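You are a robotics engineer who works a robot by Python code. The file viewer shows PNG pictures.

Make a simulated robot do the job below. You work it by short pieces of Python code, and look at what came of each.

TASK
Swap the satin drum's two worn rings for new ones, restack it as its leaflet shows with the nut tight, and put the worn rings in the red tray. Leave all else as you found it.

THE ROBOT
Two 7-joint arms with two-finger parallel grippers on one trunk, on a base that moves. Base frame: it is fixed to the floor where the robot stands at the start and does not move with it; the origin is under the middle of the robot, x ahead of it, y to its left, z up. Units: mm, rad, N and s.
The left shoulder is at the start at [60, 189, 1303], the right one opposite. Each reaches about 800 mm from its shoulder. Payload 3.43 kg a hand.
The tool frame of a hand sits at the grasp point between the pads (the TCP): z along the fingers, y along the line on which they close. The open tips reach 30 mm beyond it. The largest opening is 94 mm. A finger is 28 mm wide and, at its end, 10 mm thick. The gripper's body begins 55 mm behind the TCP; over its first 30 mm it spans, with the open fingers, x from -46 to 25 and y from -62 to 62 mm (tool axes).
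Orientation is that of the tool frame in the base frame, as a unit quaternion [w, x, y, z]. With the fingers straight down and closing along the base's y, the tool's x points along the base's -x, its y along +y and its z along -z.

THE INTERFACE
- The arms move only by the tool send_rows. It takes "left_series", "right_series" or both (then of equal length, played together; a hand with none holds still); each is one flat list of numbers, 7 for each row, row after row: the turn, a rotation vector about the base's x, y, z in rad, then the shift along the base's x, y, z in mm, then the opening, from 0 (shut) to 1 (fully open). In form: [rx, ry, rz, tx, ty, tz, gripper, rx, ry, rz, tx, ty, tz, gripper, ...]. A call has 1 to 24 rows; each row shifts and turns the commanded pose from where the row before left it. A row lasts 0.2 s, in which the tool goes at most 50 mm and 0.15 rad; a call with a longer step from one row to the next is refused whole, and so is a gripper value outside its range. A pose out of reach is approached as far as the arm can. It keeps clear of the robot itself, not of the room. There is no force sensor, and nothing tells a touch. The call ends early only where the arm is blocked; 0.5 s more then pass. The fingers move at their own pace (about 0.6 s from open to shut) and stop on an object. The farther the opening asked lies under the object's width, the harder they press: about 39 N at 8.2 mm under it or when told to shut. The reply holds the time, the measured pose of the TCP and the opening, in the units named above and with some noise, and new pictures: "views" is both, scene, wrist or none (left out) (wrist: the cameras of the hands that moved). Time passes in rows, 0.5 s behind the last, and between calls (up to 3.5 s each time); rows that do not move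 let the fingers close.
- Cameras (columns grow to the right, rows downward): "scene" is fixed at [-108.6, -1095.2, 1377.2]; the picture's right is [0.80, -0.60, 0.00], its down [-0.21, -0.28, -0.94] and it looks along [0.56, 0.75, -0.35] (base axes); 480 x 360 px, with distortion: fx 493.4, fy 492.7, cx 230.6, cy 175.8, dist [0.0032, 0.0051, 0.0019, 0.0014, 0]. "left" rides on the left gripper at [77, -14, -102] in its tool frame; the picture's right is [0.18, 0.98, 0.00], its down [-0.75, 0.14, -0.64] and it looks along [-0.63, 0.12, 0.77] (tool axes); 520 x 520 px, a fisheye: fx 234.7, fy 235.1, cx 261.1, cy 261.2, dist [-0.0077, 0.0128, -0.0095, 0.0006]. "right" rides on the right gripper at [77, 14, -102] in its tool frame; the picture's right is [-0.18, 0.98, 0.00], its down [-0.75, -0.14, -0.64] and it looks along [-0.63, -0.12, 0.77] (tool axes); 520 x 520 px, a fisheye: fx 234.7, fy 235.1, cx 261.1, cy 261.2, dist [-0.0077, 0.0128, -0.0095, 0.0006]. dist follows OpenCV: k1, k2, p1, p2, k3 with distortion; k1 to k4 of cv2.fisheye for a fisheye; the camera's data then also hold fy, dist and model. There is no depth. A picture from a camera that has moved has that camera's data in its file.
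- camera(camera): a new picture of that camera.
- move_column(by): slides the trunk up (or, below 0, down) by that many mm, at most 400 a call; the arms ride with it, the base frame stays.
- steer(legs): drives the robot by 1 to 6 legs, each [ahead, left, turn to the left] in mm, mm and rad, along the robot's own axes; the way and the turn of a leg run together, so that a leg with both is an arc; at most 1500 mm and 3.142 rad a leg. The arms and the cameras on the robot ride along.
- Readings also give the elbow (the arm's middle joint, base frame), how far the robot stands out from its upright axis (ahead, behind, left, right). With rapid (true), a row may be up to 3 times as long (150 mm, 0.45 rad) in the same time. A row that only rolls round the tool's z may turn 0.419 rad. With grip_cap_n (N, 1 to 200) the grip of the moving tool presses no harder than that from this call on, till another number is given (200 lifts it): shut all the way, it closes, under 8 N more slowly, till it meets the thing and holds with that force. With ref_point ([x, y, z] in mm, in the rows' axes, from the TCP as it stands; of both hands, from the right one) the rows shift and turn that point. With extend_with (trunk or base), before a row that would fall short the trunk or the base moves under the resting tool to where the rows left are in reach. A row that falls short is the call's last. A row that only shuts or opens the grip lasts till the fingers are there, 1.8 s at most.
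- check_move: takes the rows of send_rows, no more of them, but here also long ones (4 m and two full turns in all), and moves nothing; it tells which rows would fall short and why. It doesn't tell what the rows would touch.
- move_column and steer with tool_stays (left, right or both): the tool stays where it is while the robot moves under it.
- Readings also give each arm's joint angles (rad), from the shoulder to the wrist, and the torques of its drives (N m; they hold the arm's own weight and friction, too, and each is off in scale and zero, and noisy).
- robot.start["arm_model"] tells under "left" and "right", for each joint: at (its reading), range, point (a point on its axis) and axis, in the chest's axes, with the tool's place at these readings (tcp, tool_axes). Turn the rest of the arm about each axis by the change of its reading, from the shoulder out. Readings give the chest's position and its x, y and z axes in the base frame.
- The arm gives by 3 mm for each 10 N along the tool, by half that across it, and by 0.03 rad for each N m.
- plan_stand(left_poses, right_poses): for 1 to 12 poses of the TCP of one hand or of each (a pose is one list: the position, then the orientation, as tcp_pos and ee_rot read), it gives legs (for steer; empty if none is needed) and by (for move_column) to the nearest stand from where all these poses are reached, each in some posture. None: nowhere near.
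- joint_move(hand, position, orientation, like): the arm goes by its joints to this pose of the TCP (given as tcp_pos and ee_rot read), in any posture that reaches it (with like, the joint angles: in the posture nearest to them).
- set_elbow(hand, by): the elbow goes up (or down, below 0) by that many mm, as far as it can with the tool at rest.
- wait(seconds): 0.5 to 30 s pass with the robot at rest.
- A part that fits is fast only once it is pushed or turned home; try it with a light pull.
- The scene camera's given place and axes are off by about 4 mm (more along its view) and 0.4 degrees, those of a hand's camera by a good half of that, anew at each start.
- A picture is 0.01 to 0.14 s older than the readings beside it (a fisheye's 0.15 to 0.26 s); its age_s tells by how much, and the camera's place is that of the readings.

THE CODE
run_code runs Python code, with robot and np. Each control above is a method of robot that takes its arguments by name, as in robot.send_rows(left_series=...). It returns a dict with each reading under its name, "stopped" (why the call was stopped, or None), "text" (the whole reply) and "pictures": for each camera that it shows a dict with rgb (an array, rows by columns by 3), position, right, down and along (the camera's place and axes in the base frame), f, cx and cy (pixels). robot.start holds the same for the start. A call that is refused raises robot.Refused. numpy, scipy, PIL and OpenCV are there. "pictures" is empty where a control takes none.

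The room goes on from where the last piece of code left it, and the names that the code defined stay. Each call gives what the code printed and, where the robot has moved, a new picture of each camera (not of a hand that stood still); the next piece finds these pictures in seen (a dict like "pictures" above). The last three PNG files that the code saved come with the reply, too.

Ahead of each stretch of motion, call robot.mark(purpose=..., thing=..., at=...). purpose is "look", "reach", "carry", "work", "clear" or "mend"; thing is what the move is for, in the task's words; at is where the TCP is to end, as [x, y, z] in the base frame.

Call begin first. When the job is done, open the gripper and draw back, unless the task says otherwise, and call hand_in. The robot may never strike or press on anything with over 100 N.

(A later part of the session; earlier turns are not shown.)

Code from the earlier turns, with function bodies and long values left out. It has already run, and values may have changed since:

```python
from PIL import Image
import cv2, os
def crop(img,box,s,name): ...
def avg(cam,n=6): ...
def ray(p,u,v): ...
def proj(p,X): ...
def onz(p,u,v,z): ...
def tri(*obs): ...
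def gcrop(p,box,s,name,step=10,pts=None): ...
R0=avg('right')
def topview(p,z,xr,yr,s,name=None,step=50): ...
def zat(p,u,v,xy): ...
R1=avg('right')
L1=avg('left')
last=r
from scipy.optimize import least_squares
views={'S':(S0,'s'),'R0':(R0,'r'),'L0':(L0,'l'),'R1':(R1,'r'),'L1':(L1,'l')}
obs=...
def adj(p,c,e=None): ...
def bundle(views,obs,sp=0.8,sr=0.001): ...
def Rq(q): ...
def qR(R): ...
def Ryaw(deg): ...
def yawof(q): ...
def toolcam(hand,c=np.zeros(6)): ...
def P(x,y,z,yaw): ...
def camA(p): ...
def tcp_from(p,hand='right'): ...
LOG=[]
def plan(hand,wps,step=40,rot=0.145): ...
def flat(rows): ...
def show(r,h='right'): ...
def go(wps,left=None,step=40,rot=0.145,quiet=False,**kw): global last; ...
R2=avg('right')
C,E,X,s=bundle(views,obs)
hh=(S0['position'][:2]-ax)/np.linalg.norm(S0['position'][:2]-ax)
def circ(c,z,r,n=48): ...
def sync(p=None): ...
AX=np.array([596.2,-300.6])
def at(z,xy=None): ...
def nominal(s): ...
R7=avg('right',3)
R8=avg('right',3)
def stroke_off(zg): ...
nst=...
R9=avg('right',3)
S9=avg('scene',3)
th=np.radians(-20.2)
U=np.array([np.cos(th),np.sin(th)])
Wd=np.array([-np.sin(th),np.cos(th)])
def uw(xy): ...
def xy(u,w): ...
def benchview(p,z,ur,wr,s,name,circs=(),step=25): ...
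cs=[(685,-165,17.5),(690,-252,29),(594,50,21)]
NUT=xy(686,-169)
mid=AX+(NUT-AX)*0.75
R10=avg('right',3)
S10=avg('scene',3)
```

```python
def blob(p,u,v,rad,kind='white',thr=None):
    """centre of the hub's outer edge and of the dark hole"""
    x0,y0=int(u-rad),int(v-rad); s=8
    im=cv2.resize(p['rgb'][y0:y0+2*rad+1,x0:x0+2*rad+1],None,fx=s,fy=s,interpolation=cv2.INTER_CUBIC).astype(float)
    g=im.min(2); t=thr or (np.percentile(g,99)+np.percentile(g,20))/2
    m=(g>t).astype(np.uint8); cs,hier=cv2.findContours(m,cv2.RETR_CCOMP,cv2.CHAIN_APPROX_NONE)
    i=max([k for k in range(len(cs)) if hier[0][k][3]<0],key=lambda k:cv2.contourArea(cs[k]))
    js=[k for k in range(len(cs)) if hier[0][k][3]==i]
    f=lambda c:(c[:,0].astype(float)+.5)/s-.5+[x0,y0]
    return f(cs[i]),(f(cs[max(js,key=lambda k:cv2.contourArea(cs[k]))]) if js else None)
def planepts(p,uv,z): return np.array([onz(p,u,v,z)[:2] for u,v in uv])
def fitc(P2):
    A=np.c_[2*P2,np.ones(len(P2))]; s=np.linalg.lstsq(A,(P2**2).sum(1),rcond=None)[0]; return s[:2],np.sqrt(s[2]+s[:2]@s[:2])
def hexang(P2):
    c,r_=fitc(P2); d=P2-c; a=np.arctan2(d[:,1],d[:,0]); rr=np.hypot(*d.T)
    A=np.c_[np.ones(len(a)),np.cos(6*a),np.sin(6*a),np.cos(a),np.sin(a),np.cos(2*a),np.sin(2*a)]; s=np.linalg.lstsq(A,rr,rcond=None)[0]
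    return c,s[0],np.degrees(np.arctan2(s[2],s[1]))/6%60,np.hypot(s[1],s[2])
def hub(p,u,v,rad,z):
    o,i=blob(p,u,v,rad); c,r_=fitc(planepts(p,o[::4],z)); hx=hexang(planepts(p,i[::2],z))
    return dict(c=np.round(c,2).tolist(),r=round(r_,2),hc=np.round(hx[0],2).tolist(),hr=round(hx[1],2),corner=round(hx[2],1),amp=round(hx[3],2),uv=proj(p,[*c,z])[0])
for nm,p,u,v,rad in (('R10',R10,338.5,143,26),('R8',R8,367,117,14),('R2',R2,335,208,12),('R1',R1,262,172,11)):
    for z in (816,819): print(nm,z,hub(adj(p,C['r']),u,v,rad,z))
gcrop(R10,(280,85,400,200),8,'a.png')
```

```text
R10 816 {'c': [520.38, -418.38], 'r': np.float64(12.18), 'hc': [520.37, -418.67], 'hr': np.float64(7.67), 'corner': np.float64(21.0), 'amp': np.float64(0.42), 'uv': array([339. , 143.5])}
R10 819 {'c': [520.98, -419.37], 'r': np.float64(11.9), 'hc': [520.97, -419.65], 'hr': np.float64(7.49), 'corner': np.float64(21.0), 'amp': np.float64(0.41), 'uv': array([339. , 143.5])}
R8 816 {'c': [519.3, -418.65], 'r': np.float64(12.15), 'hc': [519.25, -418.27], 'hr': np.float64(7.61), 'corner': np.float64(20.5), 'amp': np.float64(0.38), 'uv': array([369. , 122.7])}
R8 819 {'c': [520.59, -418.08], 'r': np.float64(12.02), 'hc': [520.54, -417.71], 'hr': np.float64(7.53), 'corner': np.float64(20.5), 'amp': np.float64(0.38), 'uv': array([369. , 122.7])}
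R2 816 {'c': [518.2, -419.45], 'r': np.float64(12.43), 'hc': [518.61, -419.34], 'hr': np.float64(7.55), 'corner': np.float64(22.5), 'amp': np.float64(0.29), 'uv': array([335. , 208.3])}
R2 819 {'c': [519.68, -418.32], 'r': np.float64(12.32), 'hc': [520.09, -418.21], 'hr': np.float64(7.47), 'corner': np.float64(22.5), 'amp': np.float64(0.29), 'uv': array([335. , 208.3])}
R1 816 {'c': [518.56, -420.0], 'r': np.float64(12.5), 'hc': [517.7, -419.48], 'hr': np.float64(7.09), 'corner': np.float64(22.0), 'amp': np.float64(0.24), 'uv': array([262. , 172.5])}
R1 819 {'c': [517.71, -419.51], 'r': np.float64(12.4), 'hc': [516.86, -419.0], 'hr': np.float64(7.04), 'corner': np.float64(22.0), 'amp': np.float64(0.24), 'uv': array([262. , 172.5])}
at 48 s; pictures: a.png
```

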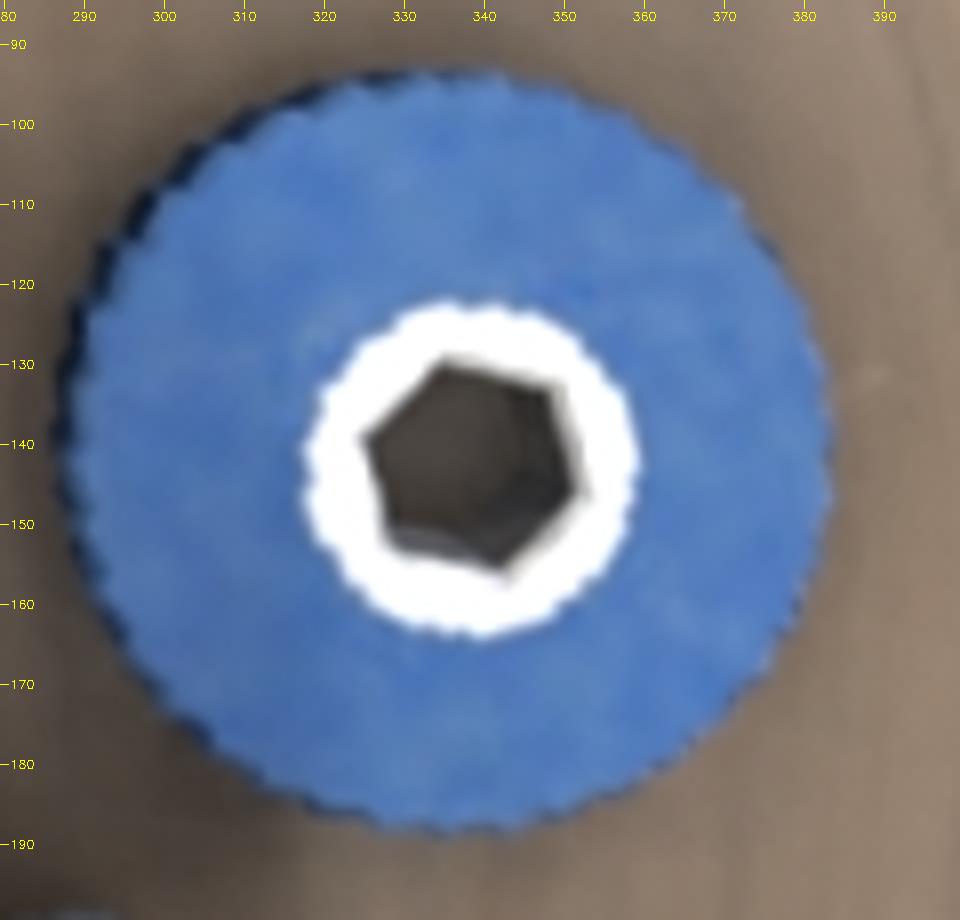

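```python
go([(at(833,NUT),70,0.0,3)])
print(sync()[:2])
R11=avg('right',3)
gcrop(R11,(170,130,350,290),6,'b.png')
```

```text
t 48.5 stop None tcp [587.5, -395.5, 836.3] yaw 69.5 q [0.0, -0.57, 0.822, 0.002] open 29.4 
  j [0.309, 1.297, 0.452, 1.07, 0.007, 0.325, -1.881] tq [-0.22, -14.02, -7.25, -2.72, -0.21, -0.26, 0.02]
(array([ 586.9, -394. ,  837. ]), np.float64(69.50686300211376))
at 49 s; pictures: scene, right, b.png
```

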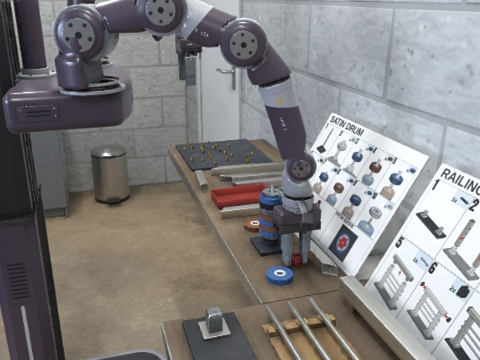

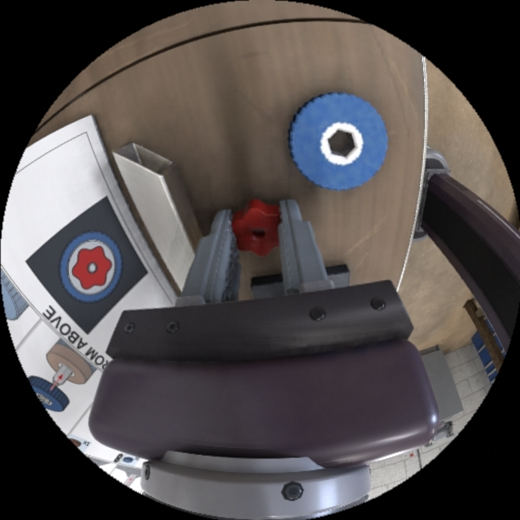

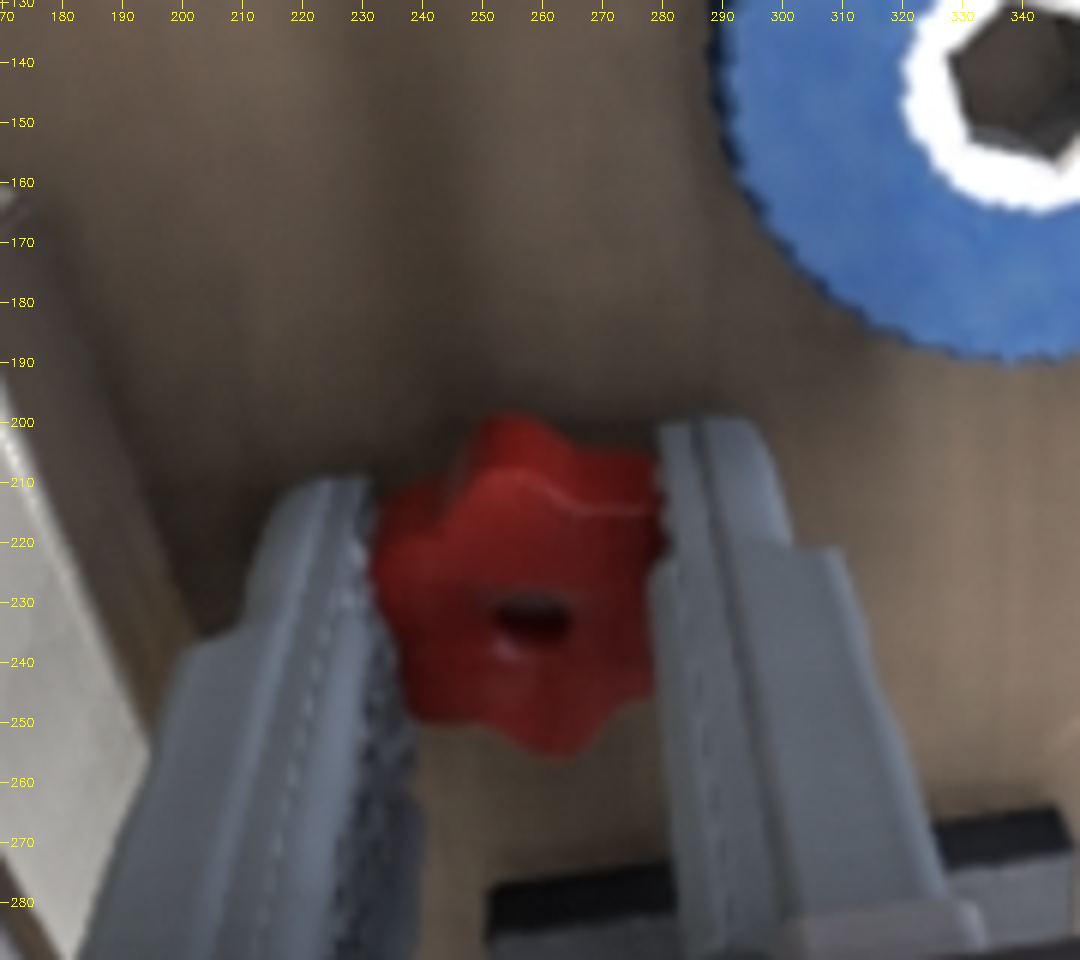

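```python
robot.mark(purpose="clear",thing="nut of the satin drum",at=at(930,NUT))
go([(at(836,NUT),70,0.45,1),(at(836,NUT),70,0.45,1),(at(856,NUT),70,0.45),(at(930,NUT),70,0.55)],quiet=True)
robot.mark(purpose="reach",thing="top washer of the satin drum",at=at(972))
go([(at(1000,AX+(NUT-AX)*0.6),55,0.65),(at(1008),40,0.65),(at(1003),40,0.65,2)])
robot.wait(seconds=0.5)
R12=avg('right',4); S12=avg('scene',4); print(sync(R12)[:2])
gcrop(R12,(200,140,320,250),9,'b.png'); gcrop(S12,(235,150,335,295),7,'c.png')
```

```text
t 51.7 stop None tcp [595.3, -300.0, 1001.5] yaw 39.8 q [0.0, -0.34, 0.94, -0.001] open 61.8 
  j [0.091, 0.693, 0.503, 1.639, 0.0, 0.305, -1.141] tq [-0.62, -14.86, -8.38, -2.36, 0.02, -0.01, -0.03]
(array([ 596.3, -297.4, 1003. ]), np.float64(39.79213629104967))
at 52 s; pictures: scene, right, b.png, c.png
```

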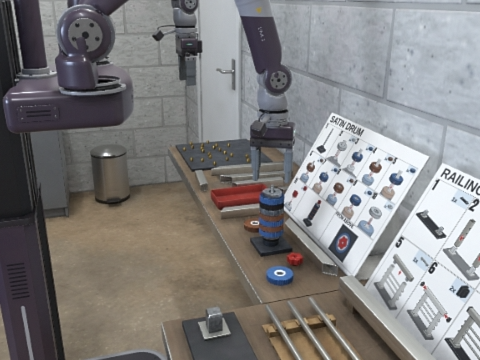

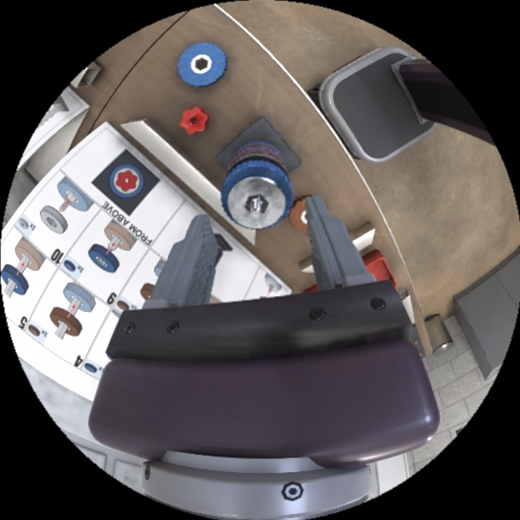

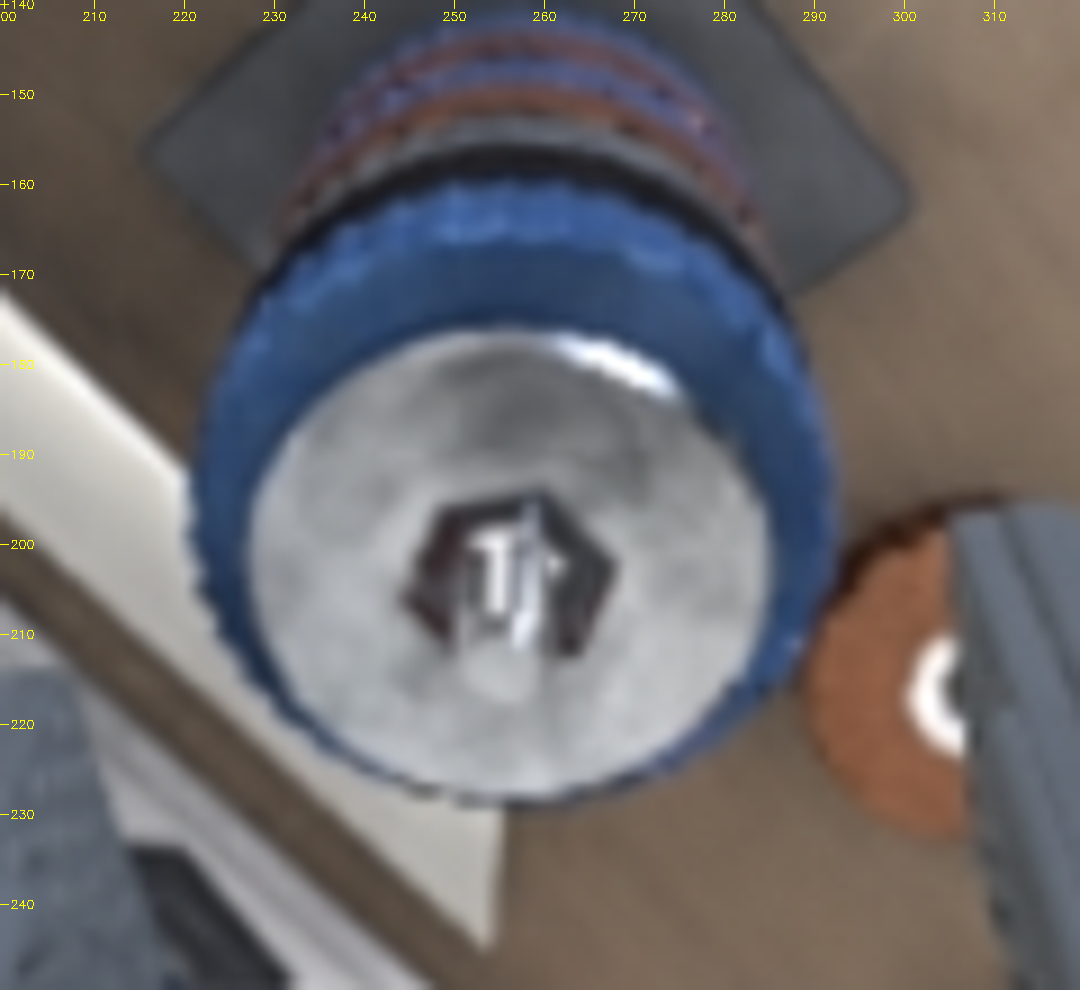

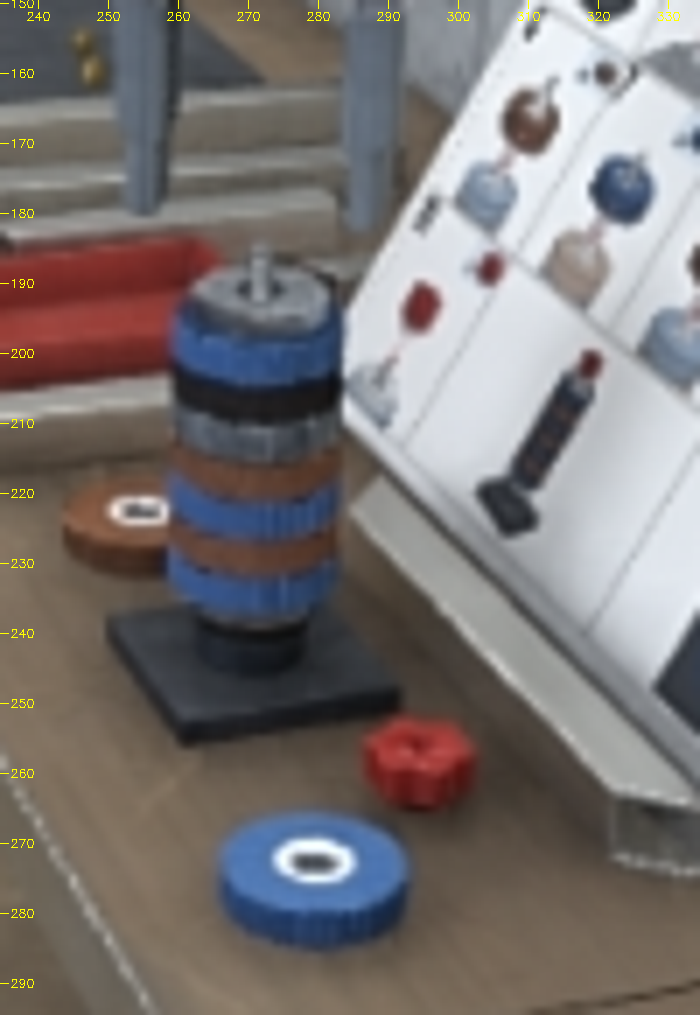

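```python
tn,An=nominal(1)
def TC(c):
    p=dict(R0); p['position']=tn; p['right'],p['down'],p['along']=An.T; return adj(p,c)
print('nut centre predicted',proj(TC(C['r']),[[0,0,17.2],[0,0,15.5],[0,0,171]]))
gcrop(R7,(200,105,320,265),6.5,'a.png',pts=proj(TC(C['r']),np.vstack([circ([0,0],17.2,17.5),circ([0,0],17.2,4,12),circ([0,0],35,22),circ([0,0],43.5,29),circ([0,0],57.5,29)])))
gcrop(R12,(170,30,330,180),6.5,'b.png')
gcrop(R11,(240,250,360,300),8,'c.png')
Rq12=adj(R12,C['r'])
for uv in [(259.5,193.7),(268.3,203),(263.5,212.7),(244,206),(248.3,196.3)]: print(onz(Rq12,*uv,948))
P2=planepts(Rq12,[(259.5,193.7),(268.3,203),(263.5,212.7),(244,206),(248.3,196.3)],948); c,r_=fitc(P2); print(c,r_,np.degrees(np.arctan2(*(P2-c).T[::-1]))%60)
print(fitc(planepts(Rq12,[(227,203),(285.3,203),(256,228.3),(256,178.5),(236,221),(277,220)],948)))
```

```text
nut centre predicted [[260.3 232.6]
 [260.3 234.1]
 [260.4 163. ]]
[ 588.6 -302.5  948. ]
[ 592.  -293.1  948. ]
[ 600.9 -292.2  948. ]
[ 603.  -307.7  948. ]
[ 594.4 -308.6  948. ]
[ 597.5 -300.4] 9.027595962799271 [13.4  6.9  7.3  7.   9.4]
(array([ 597.6, -300.5]), np.float64(21.220851744888368))
at 52 s; pictures: a.png, b.png, c.png
```

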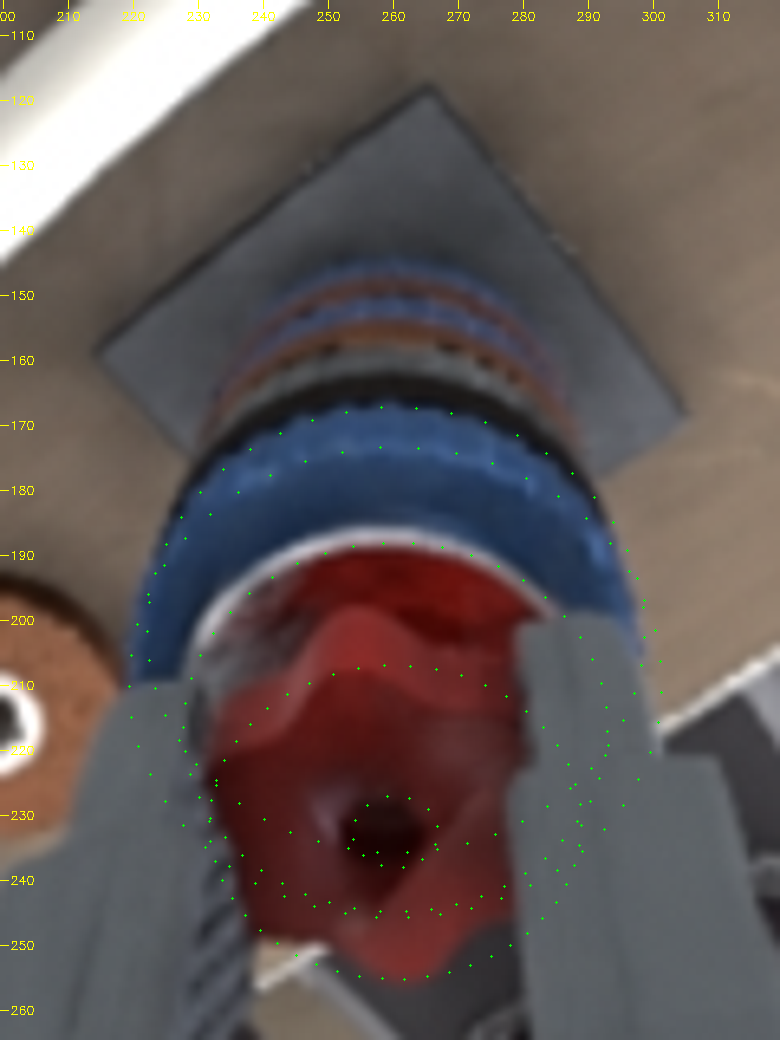

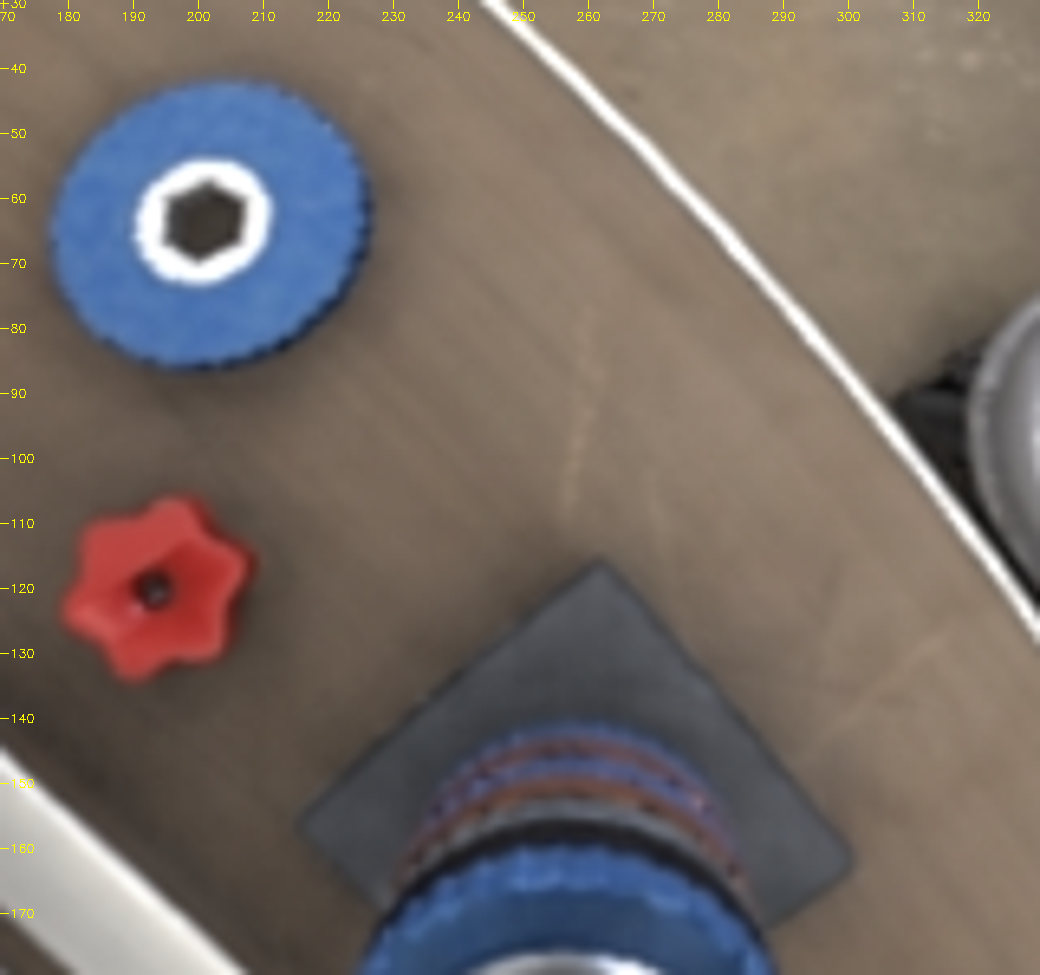

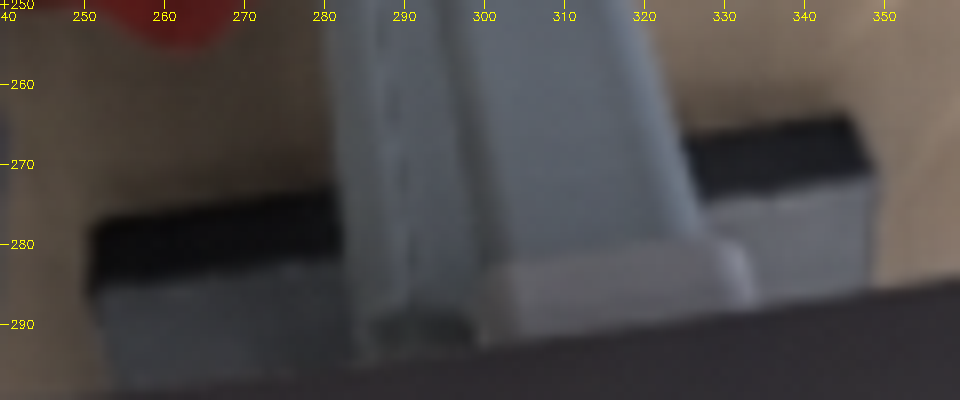

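```python
def hubuv(p,u,v,rad): return tuple(hub(adj(p,C['r']),u,v,rad,816.5)['uv'])
views.update({'R7':(R7,'r'),'R11':(R11,'r'),'R12':(R12,'r'),'R10':(R10,'r')})
obs['blue'].update({'R7':hubuv(R7,369,123,14),'R10':hubuv(R10,339,143,26),'R11':hubuv(R11,341,144,26),'R12':hubuv(R12,201,63,14)})
obs['brown']['R7']=hubuv(R7,197,215,12)
obs['fr'].update({'R7':(265.3,117.8),'R12':(262,115.7),'R11':(349,271.5)})
obs['br'].update({'R7':(214,159),'R12':(215.3,156.8),'R11':(250.7,286)})
obs['fl'].update({'R7':(305.8,168),'R12':(301,161.7)})
obs['nut']['R7']=(258.2,232.7)
def bundle2(views,obs,sp=1.0,sr=0.0015):
    names=list(obs); vn=list(views)
    X0=np.array([X[n] for n in names])
    def un(x): return dict(zip('srl',x[:18].reshape(3,6))),dict(zip(vn,x[18:18+6*len(vn)].reshape(-1,6))),dict(zip(names,x[18+6*len(vn):].reshape(-1,3)))
    def f(x):
        C,E,X=un(x); res=[]
        for k,s in zip('srl',(1,.6,.6)): res+=list(C[k][:3]/(3*s))+list(C[k][3:]/(0.005*s))
        for v in vn: res+=list(E[v][:3]/sp)+list(E[v][3:]/(np.array([sr,sr,0.015 if v=='R2' else sr])))
        V={v:adj(views[v][0],C[views[v][1]],E[v]) for v in vn}
        for n in names:
            for v,uv in obs[n].items():
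                if (n,v)!=('nut','R7'): res+=list((proj(V[v],X[n])[0]-uv)/(0.2 if n in('blue','brown') and v[0]=='R' else 0.5))
        Zt=983.2-X['nut'][2]
        res+=list((proj(TC(C['r']),[0,0,Zt])[0]-(258.2,232.6))/0.3)
        res+=list((proj(V['R7'],X['nut']+[0,0,0.8])[0]-(258.2,232.7))/0.5)
        pc=np.mean([X[k] for k in('fr','fl','br','bl')],0); res+=list((pc[:2]-X['nut'][:2])/0.3)
        res+=[(X[k][2]-pc[2])/0.2 for k in('fr','fl','br','bl')]+[(X['blue'][2]-X['brown'][2])/0.3]
        return np.array(res)
    s=least_squares(f,np.r_[np.zeros(18+6*len(vn)),X0.ravel()],x_scale='jac'); return un(s.x)+(s,)
C,E,X,s=bundle2(views,obs); print(s.cost)
for k in C: print(k,C[k][:3],C[k][3:]*1000)
for k in E: print(k,E[k][:3],E[k][3:]*1000)
for k in X: print(k,X[k])
T=TC(C['r'])
def tooluv(u,v,z): return onz(T,u,v,z)
for zt in (53,54,55,56): print(zt,fitc(planepts(T,[(227,203),(285.3,203),(256,228.3),(256,178.5),(236,221),(277,220)],zt)))
gcrop(R7,(200,105,320,265),6.5,'a.png',pts=proj(T,np.vstack([circ([0,0],17.2,17.5),circ([0,0],35,21.3),circ([0,0],43,28.7),circ([0,0],57,28.7),circ([0,0],71,28.7)])))
```

```text
17673.86760393802
s [0.2 0.3 0.5] [ -5.4  -2.1 -11.1]
r [ 3.3 -2.9 -6.2] [-21.1  -6.1   2.5]
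l [ 1.  -2.   1.8] [ 3.6  3.4 -5.4]
S [ 0.  0. -0.] [-0.9 -0.4  0.5]
R0 [-1.5  0.5 -2.9] [-1.5  3.7  5.3]
L0 [ 0.3 -0.1  0.7] [-0.2 -0.9 -0.2]
R1 [-1.9  0.  -0.7] [1.3 1.5 7.2]
L1 [-0.3  0.5 -1.5] [0.4 1.7 1.8]
R2 [ 1.4  2.9 -0.6] [ 0.4 -0.8 24.3]
R7 [-0.  -3.1  3.1] [  6.   14.4 -11.7]
R11 [0.9 1.3 0.3] [ -4.9  -3.7 -11. ]
R12 [-0.2 -2.3 -0.9] [-3.5 -1.   7.4]
R10 [ 1.2  0.2 -0.1] [ 0.1 -0.4 -0.1]
blue [ 518.6 -420.3  817.4]
brown [ 632.3 -197.1  817.5]
nut [ 597.9 -300.4  963.3]
fr [ 561.1 -324.9  799.7]
fl [ 563.  -266.6  800.7]
br [ 632.4 -332.1  800.3]
bl [ 643.6 -277.   800.4]
53 (array([ 3.7, -1.6]), np.float64(21.423203442901674))
54 (array([ 3.2, -1.8]), np.float64(21.559324197332177))
55 (array([ 2.7, -1.9]), np.float64(21.69544495176268))
56 (array([ 2.2, -2. ]), np.float64(21.83156570619317))
at 52 s; pictures: a.png
```

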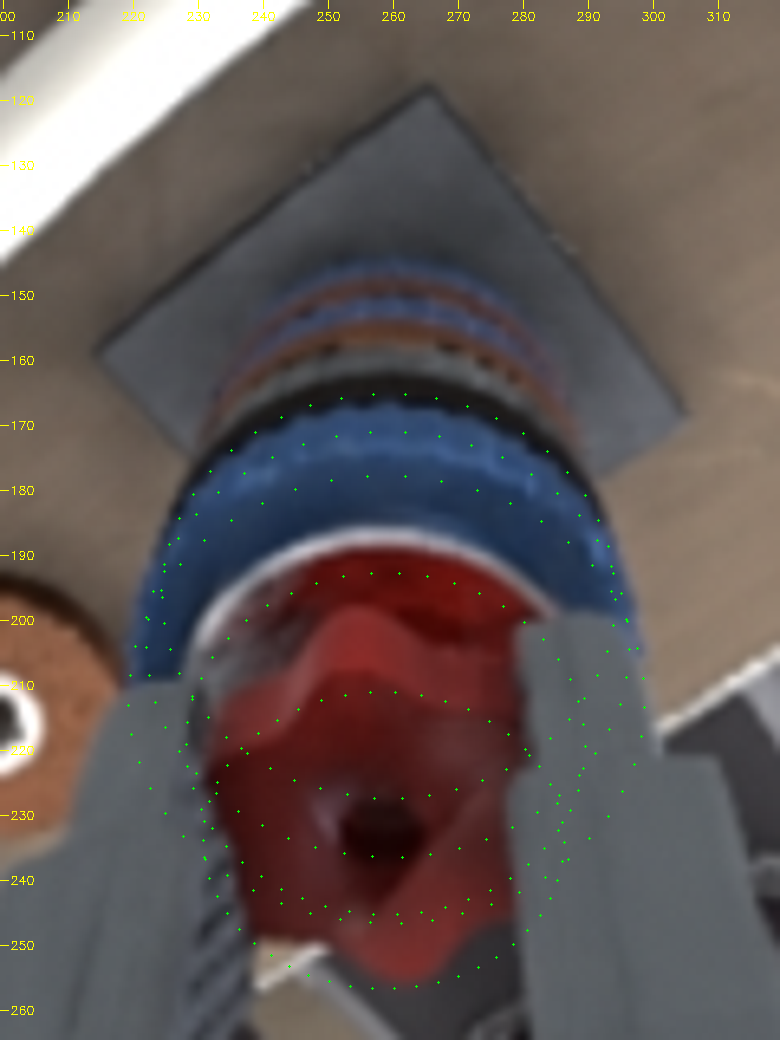

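```python
obs['br']['R7']=(265.3,117.8); obs['bl']['R7']=(214,159); obs['fr']['R7']=(305.8,168); del obs['fl']['R7']
C,E,X,s=bundle2(views,obs); print(s.cost)
for k in C: print(k,C[k][:3],C[k][3:]*1000)
for k in E: print(k,E[k][:3],E[k][3:]*1000)
for k in X: print(k,X[k])
T=TC(C['r'])
for zt in (53,54,55,56): print(zt,fitc(planepts(T,[(227,203),(285.3,203),(256,228.3),(256,178.5),(236,221),(277,220)],zt)))
gcrop(R7,(200,105,320,265),6.5,'a.png',pts=proj(T,np.vstack([circ([0,0],17.2,17.5),circ([0,0],35,21.3),circ([0,0],43,28.7),circ([0,0],57,28.7),circ([0,0],71,28.7)])))
Sa=adj(S12,C['s'],E['S']); ax=X['nut'][:2]
for v,rr in [(184.3,0),(190.8,0),(194.3,21.3),(197,21.3),(198.7,29),(204.5,29),(210,29),(215.5,29),(221,29),(226.5,29),(232,29),(237.2,29)]:
    print(v,zat(Sa,271.5,v,ax+hh*rr))
gcrop(S12,(252,178,292,242),16,'b.png',step=5)
```

```text
18.157459298341237
s [-1.2  0.4  0.1] [-1.4 -0.5  2.1]
r [ 2.3  1.5 -1.1] [ 1.9  1.3 -2. ]
l [ 1.7 -1.2  1.1] [0.4 2.  2.2]
S [-0.1  0.1 -0. ] [ 0.   0.2 -0. ]
R0 [ 0.6 -0.2  0.7] [-0.2 -0.9  0.1]
L0 [0.3 0.1 0.1] [ 0.2 -0.5  0.1]
R1 [ 0.4 -0.2 -0.4] [ 0.5 -0.2 -0.1]
L1 [-0.3  0.5 -0.6] [ 0.8  0.5 -0.2]
R2 [ 0.4  0.7 -0.1] [ 0.7 -0.8 -2. ]
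R7 [-0.3  0.7  0.3] [0.2 0.3 0.1]
R11 [-0.4  0.2 -0.3] [-0.1  0.   0.2]
R12 [-0.3 -1.1  0.3] [-0.7  0.3 -0.2]
R10 [-0.2 -0.8 -0.2] [-0.3  0.   0.1]
blue [ 519.1 -418.7  815.5]
brown [ 633.1 -197.9  815.5]
nut [ 596.8 -300.5  965.8]
fr [ 546.7 -323.8  811.5]
fl [ 573.4 -251.   811.4]
br [ 620.1 -350.1  811.4]
bl [ 646.6 -277.6  811.5]
53 (array([ 2.2, -1.7]), np.float64(20.92040575364864))
54 (array([ 1.7, -1.8]), np.float64(21.054238571668655))
55 (array([ 1.2, -1.9]), np.float64(21.188071389688652))
56 (array([ 0.7, -2. ]), np.float64(21.321904207708663))
184.3 [ 596.  -299.8  963. ]
190.8 [ 596.3 -300.1  946.8]
194.3 [ 582.4 -316.2  946.8]
197 [ 582.5 -316.3  940.2]
198.7 [ 577.5 -322.1  939.2]
204.5 [ 577.7 -322.4  924.9]
210 [ 578.  -322.6  911.2]
215.5 [ 578.3 -322.8  897.4]
221 [ 578.5 -323.1  883.5]
226.5 [ 578.8 -323.3  869.5]
232 [ 579.1 -323.6  855.3]
237.2 [ 579.3 -323.8  841.8]
at 52 s; pictures: a.png, b.png
```

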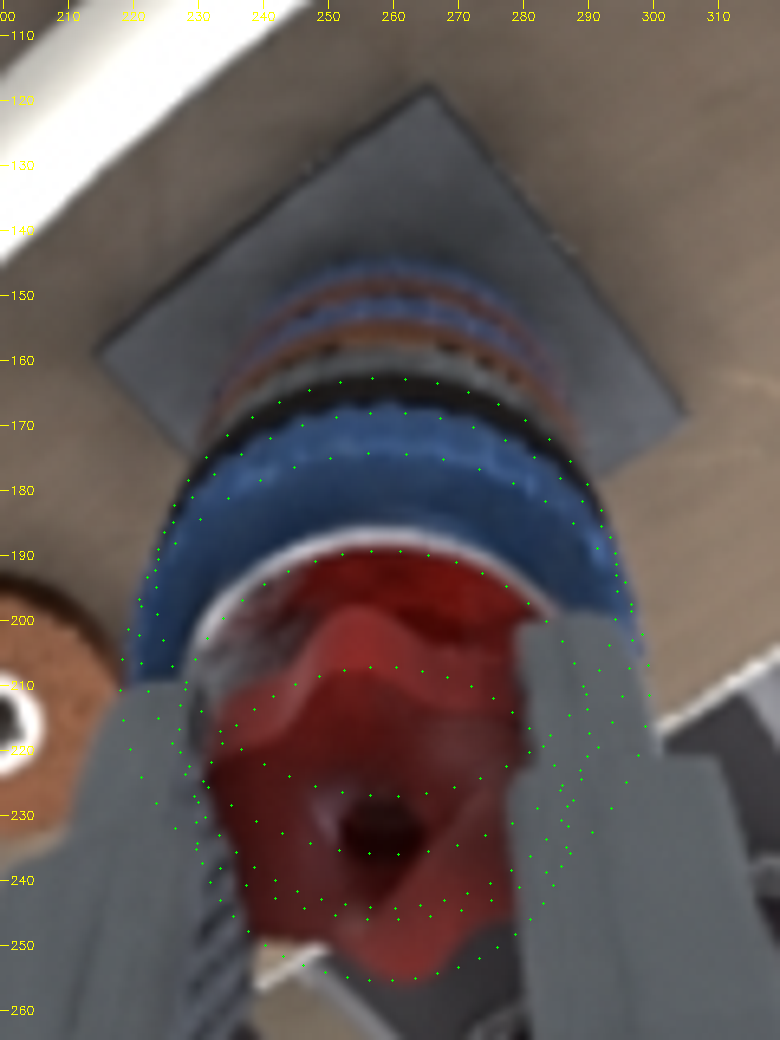

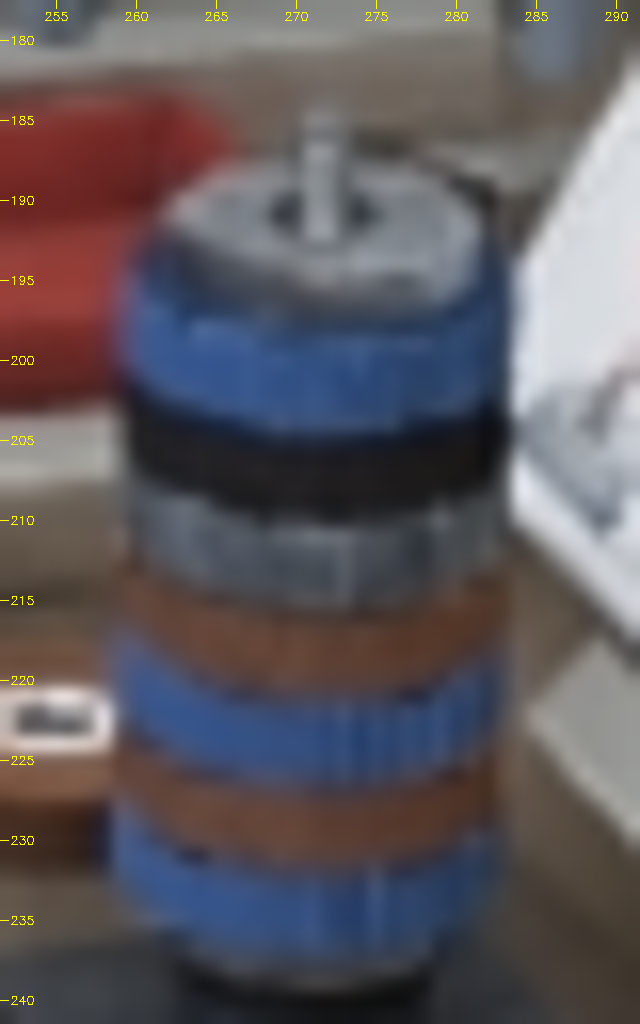

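```python
AX=np.array([597.0,-302.0])
go([(at(980),40,0.6),(at(971),40,0.58,2),(at(971),40,0.0,1)])
R13=avg('right',4); S13=avg('scene',4); print(sync(R13)[:2])
gcrop(R13,(195,150,325,270),8,'a.png',pts=proj(T,np.vstack([circ([0,0],24,21.3),circ([0,0],32,28.7)]))); gcrop(S13,(245,165,300,225),14,'b.png',step=5)
```

```text
t 54.1 stop None tcp [599.1, -300.5, 971.9] yaw 39.5 q [-0.001, -0.338, 0.941, 0.002] open 42.5 
  j [0.091, 0.785, 0.513, 1.573, 0.0, 0.274, -1.136] tq [-0.73, -14.87, -8.53, -2.52, -0.03, 0.07, -0.02]
(array([ 596.9, -299. ,  971.7]), np.float64(39.58577709008517))
at 54 s; pictures: scene, right, a.png, b.png
```

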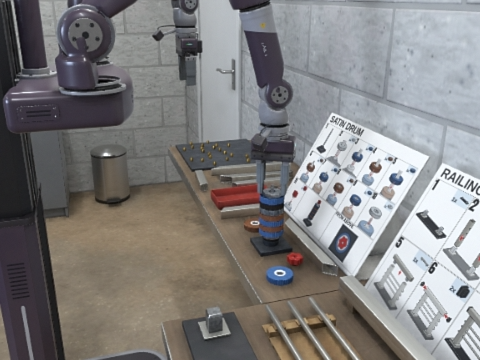

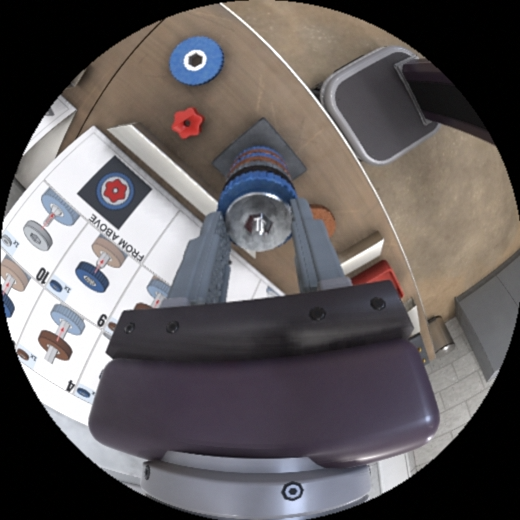

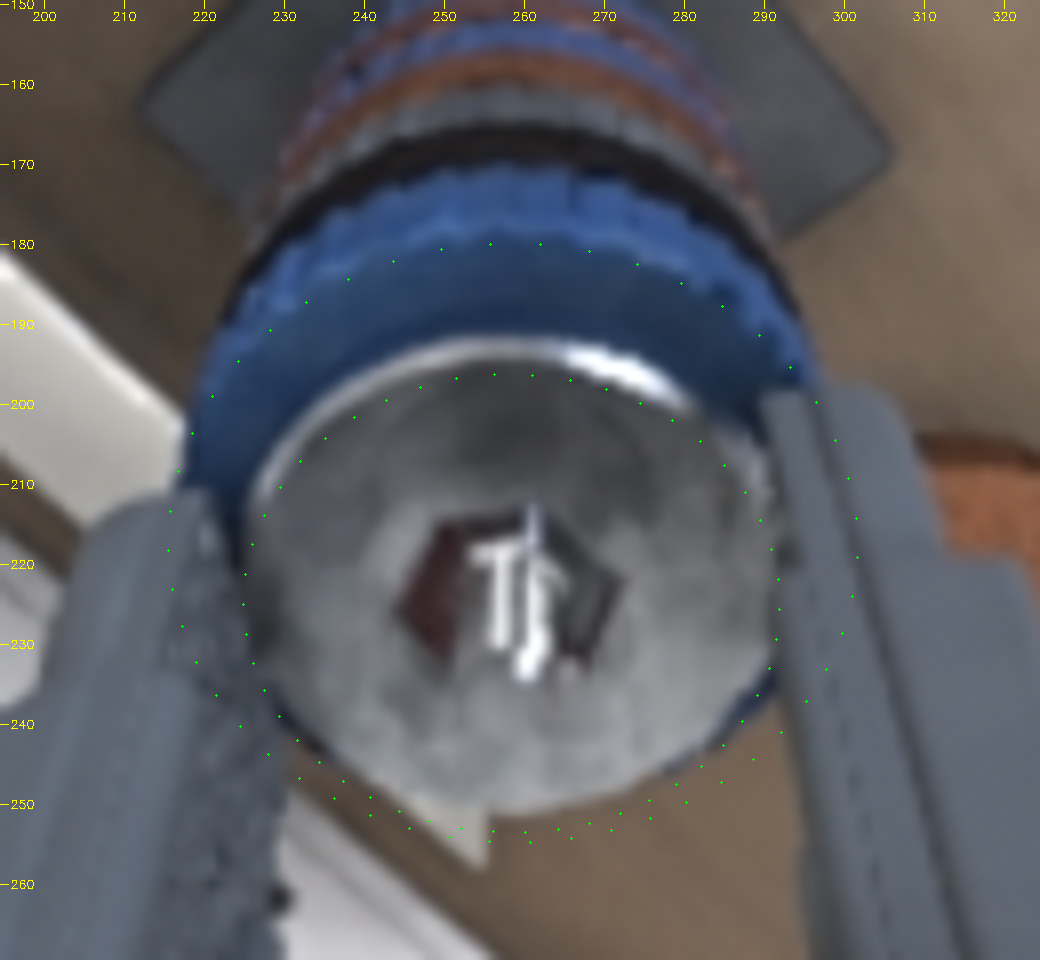

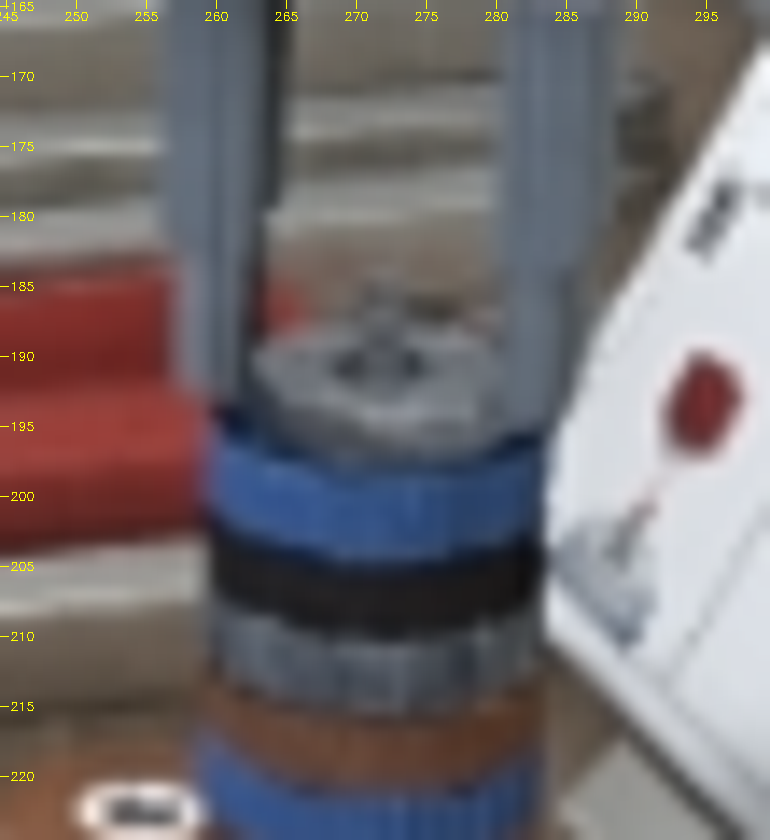

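```python
WSH=xy(595,48); print(WSH)
robot.mark(purpose="carry",thing="top washer of the satin drum",at=at(834,WSH))
go([(at(980),40,0.0,2),(at(1003),40,0.0,2)])
robot.wait(seconds=0.5)
R14=avg('right',4); S14=avg('scene',4); print(sync(R14)[:2])
gcrop(R14,(195,140,325,270),8,'a.png',pts=proj(T,np.vstack([circ([0,0],24.7,21.5),circ([0,0],64,28.7)]))); gcrop(S14,(245,165,300,225),14,'b.png',step=5)
```

```text
[ 575.  -160.4]
t 55.4 stop None tcp [597.1, -302.3, 1003.9] yaw 39.5 q [-0.001, -0.338, 0.941, 0.002] open 42.5 
  j [0.094, 0.696, 0.497, 1.627, 0.0, 0.325, -1.14] tq [-0.36, -14.67, -8.6, -2.53, 0.02, 0.1, -0.03]
(array([ 597.3, -300.2, 1003.2]), np.float64(39.44997123633573))
at 56 s; pictures: scene, right, a.png, b.png
```

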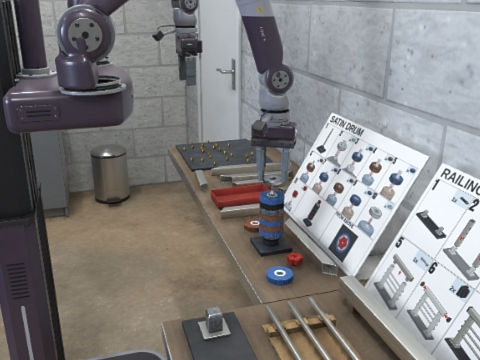

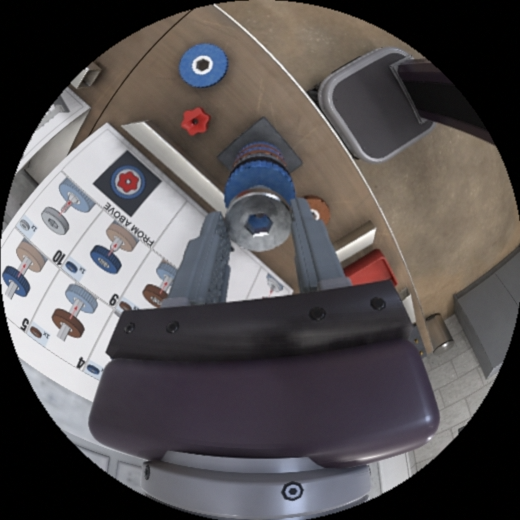

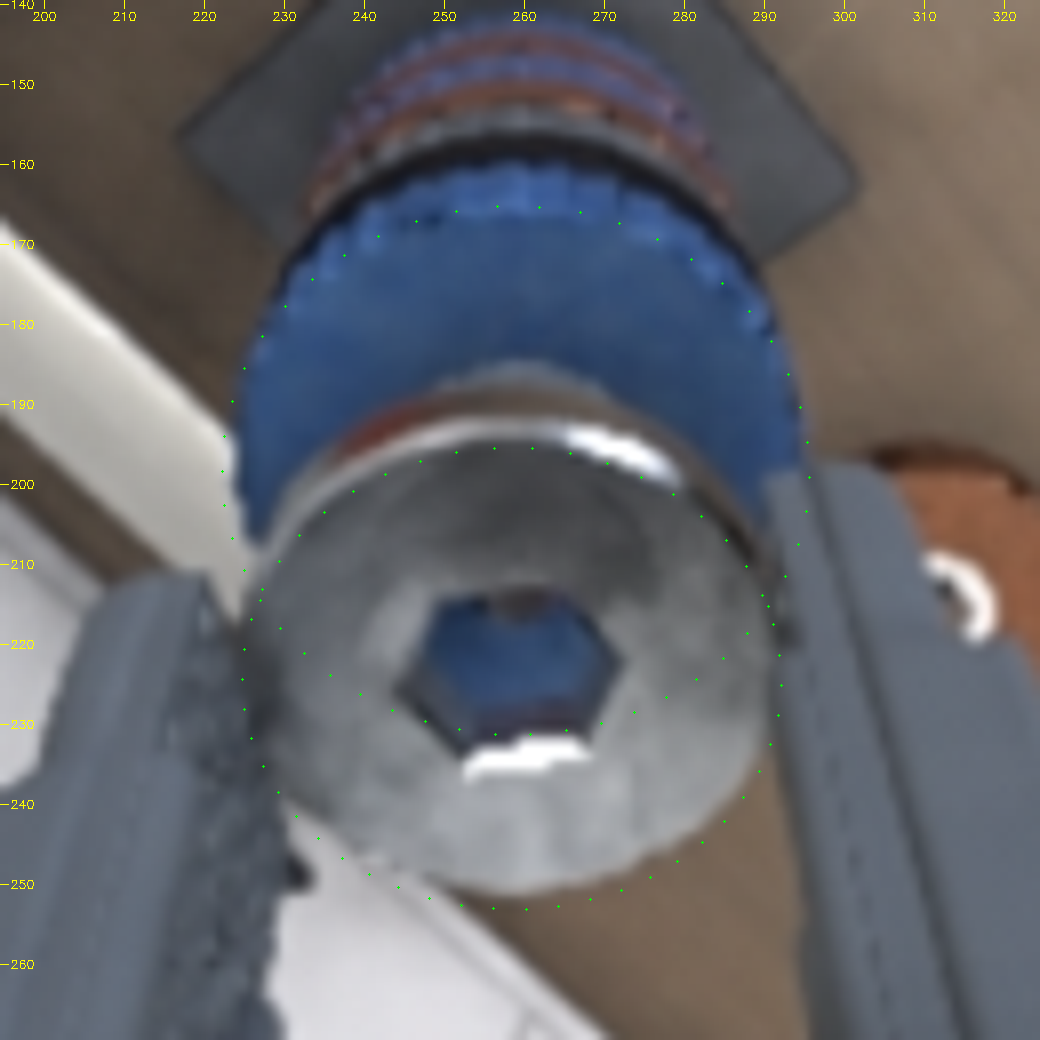

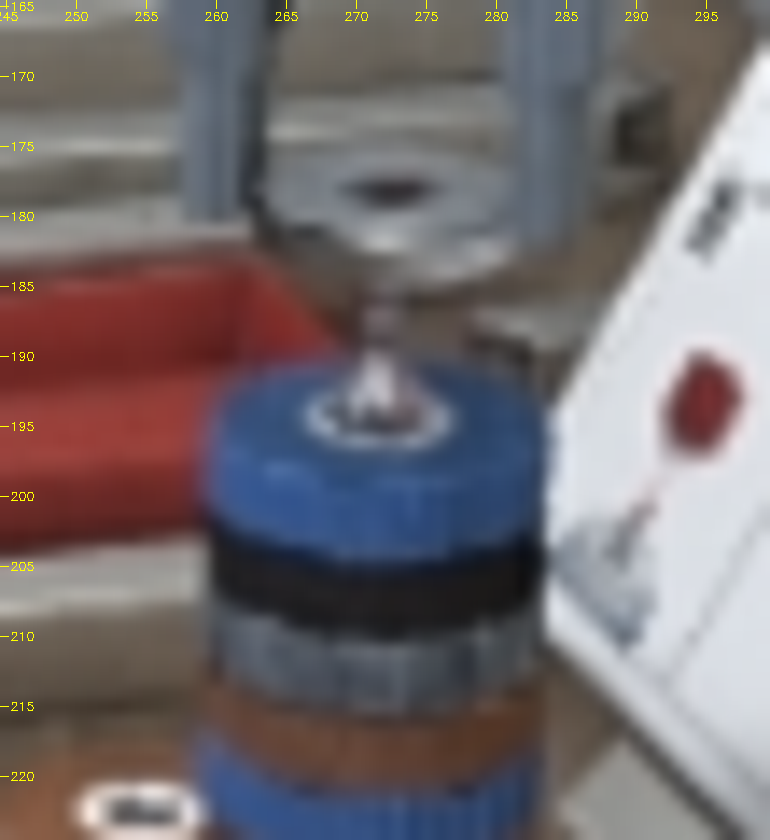

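```python
go([(at(1000,AX+(WSH-AX)*0.5),15,0.0),(at(950,AX+(WSH-AX)*0.9),-8,0.0),(at(890,WSH),-20,0.0),(at(843,WSH),-20,0.0),(at(833,WSH),-20,0.0,3)])
R15=avg('right',4); S15=avg('scene',4); print(sync(R15)[:2])
gcrop(R15,(195,140,325,270),8,'a.png'); gcrop(S15,(190,170,290,260),10,'b.png')
```

```text
t 58.8 stop None tcp [576.6, -158.9, 835.0] yaw -20.4 q [-0.001, 0.177, 0.984, 0.0] open 42.5 
  j [-0.286, 1.18, 0.527, 1.48, -0.005, -0.045, 0.293] tq [-0.16, -12.68, -6.16, -1.46, -0.04, -0.2, 0.0]
(array([ 577.9, -156.6,  834.4]), np.float64(-20.36611733912389))
at 59 s; pictures: scene, right, a.png, b.png
```

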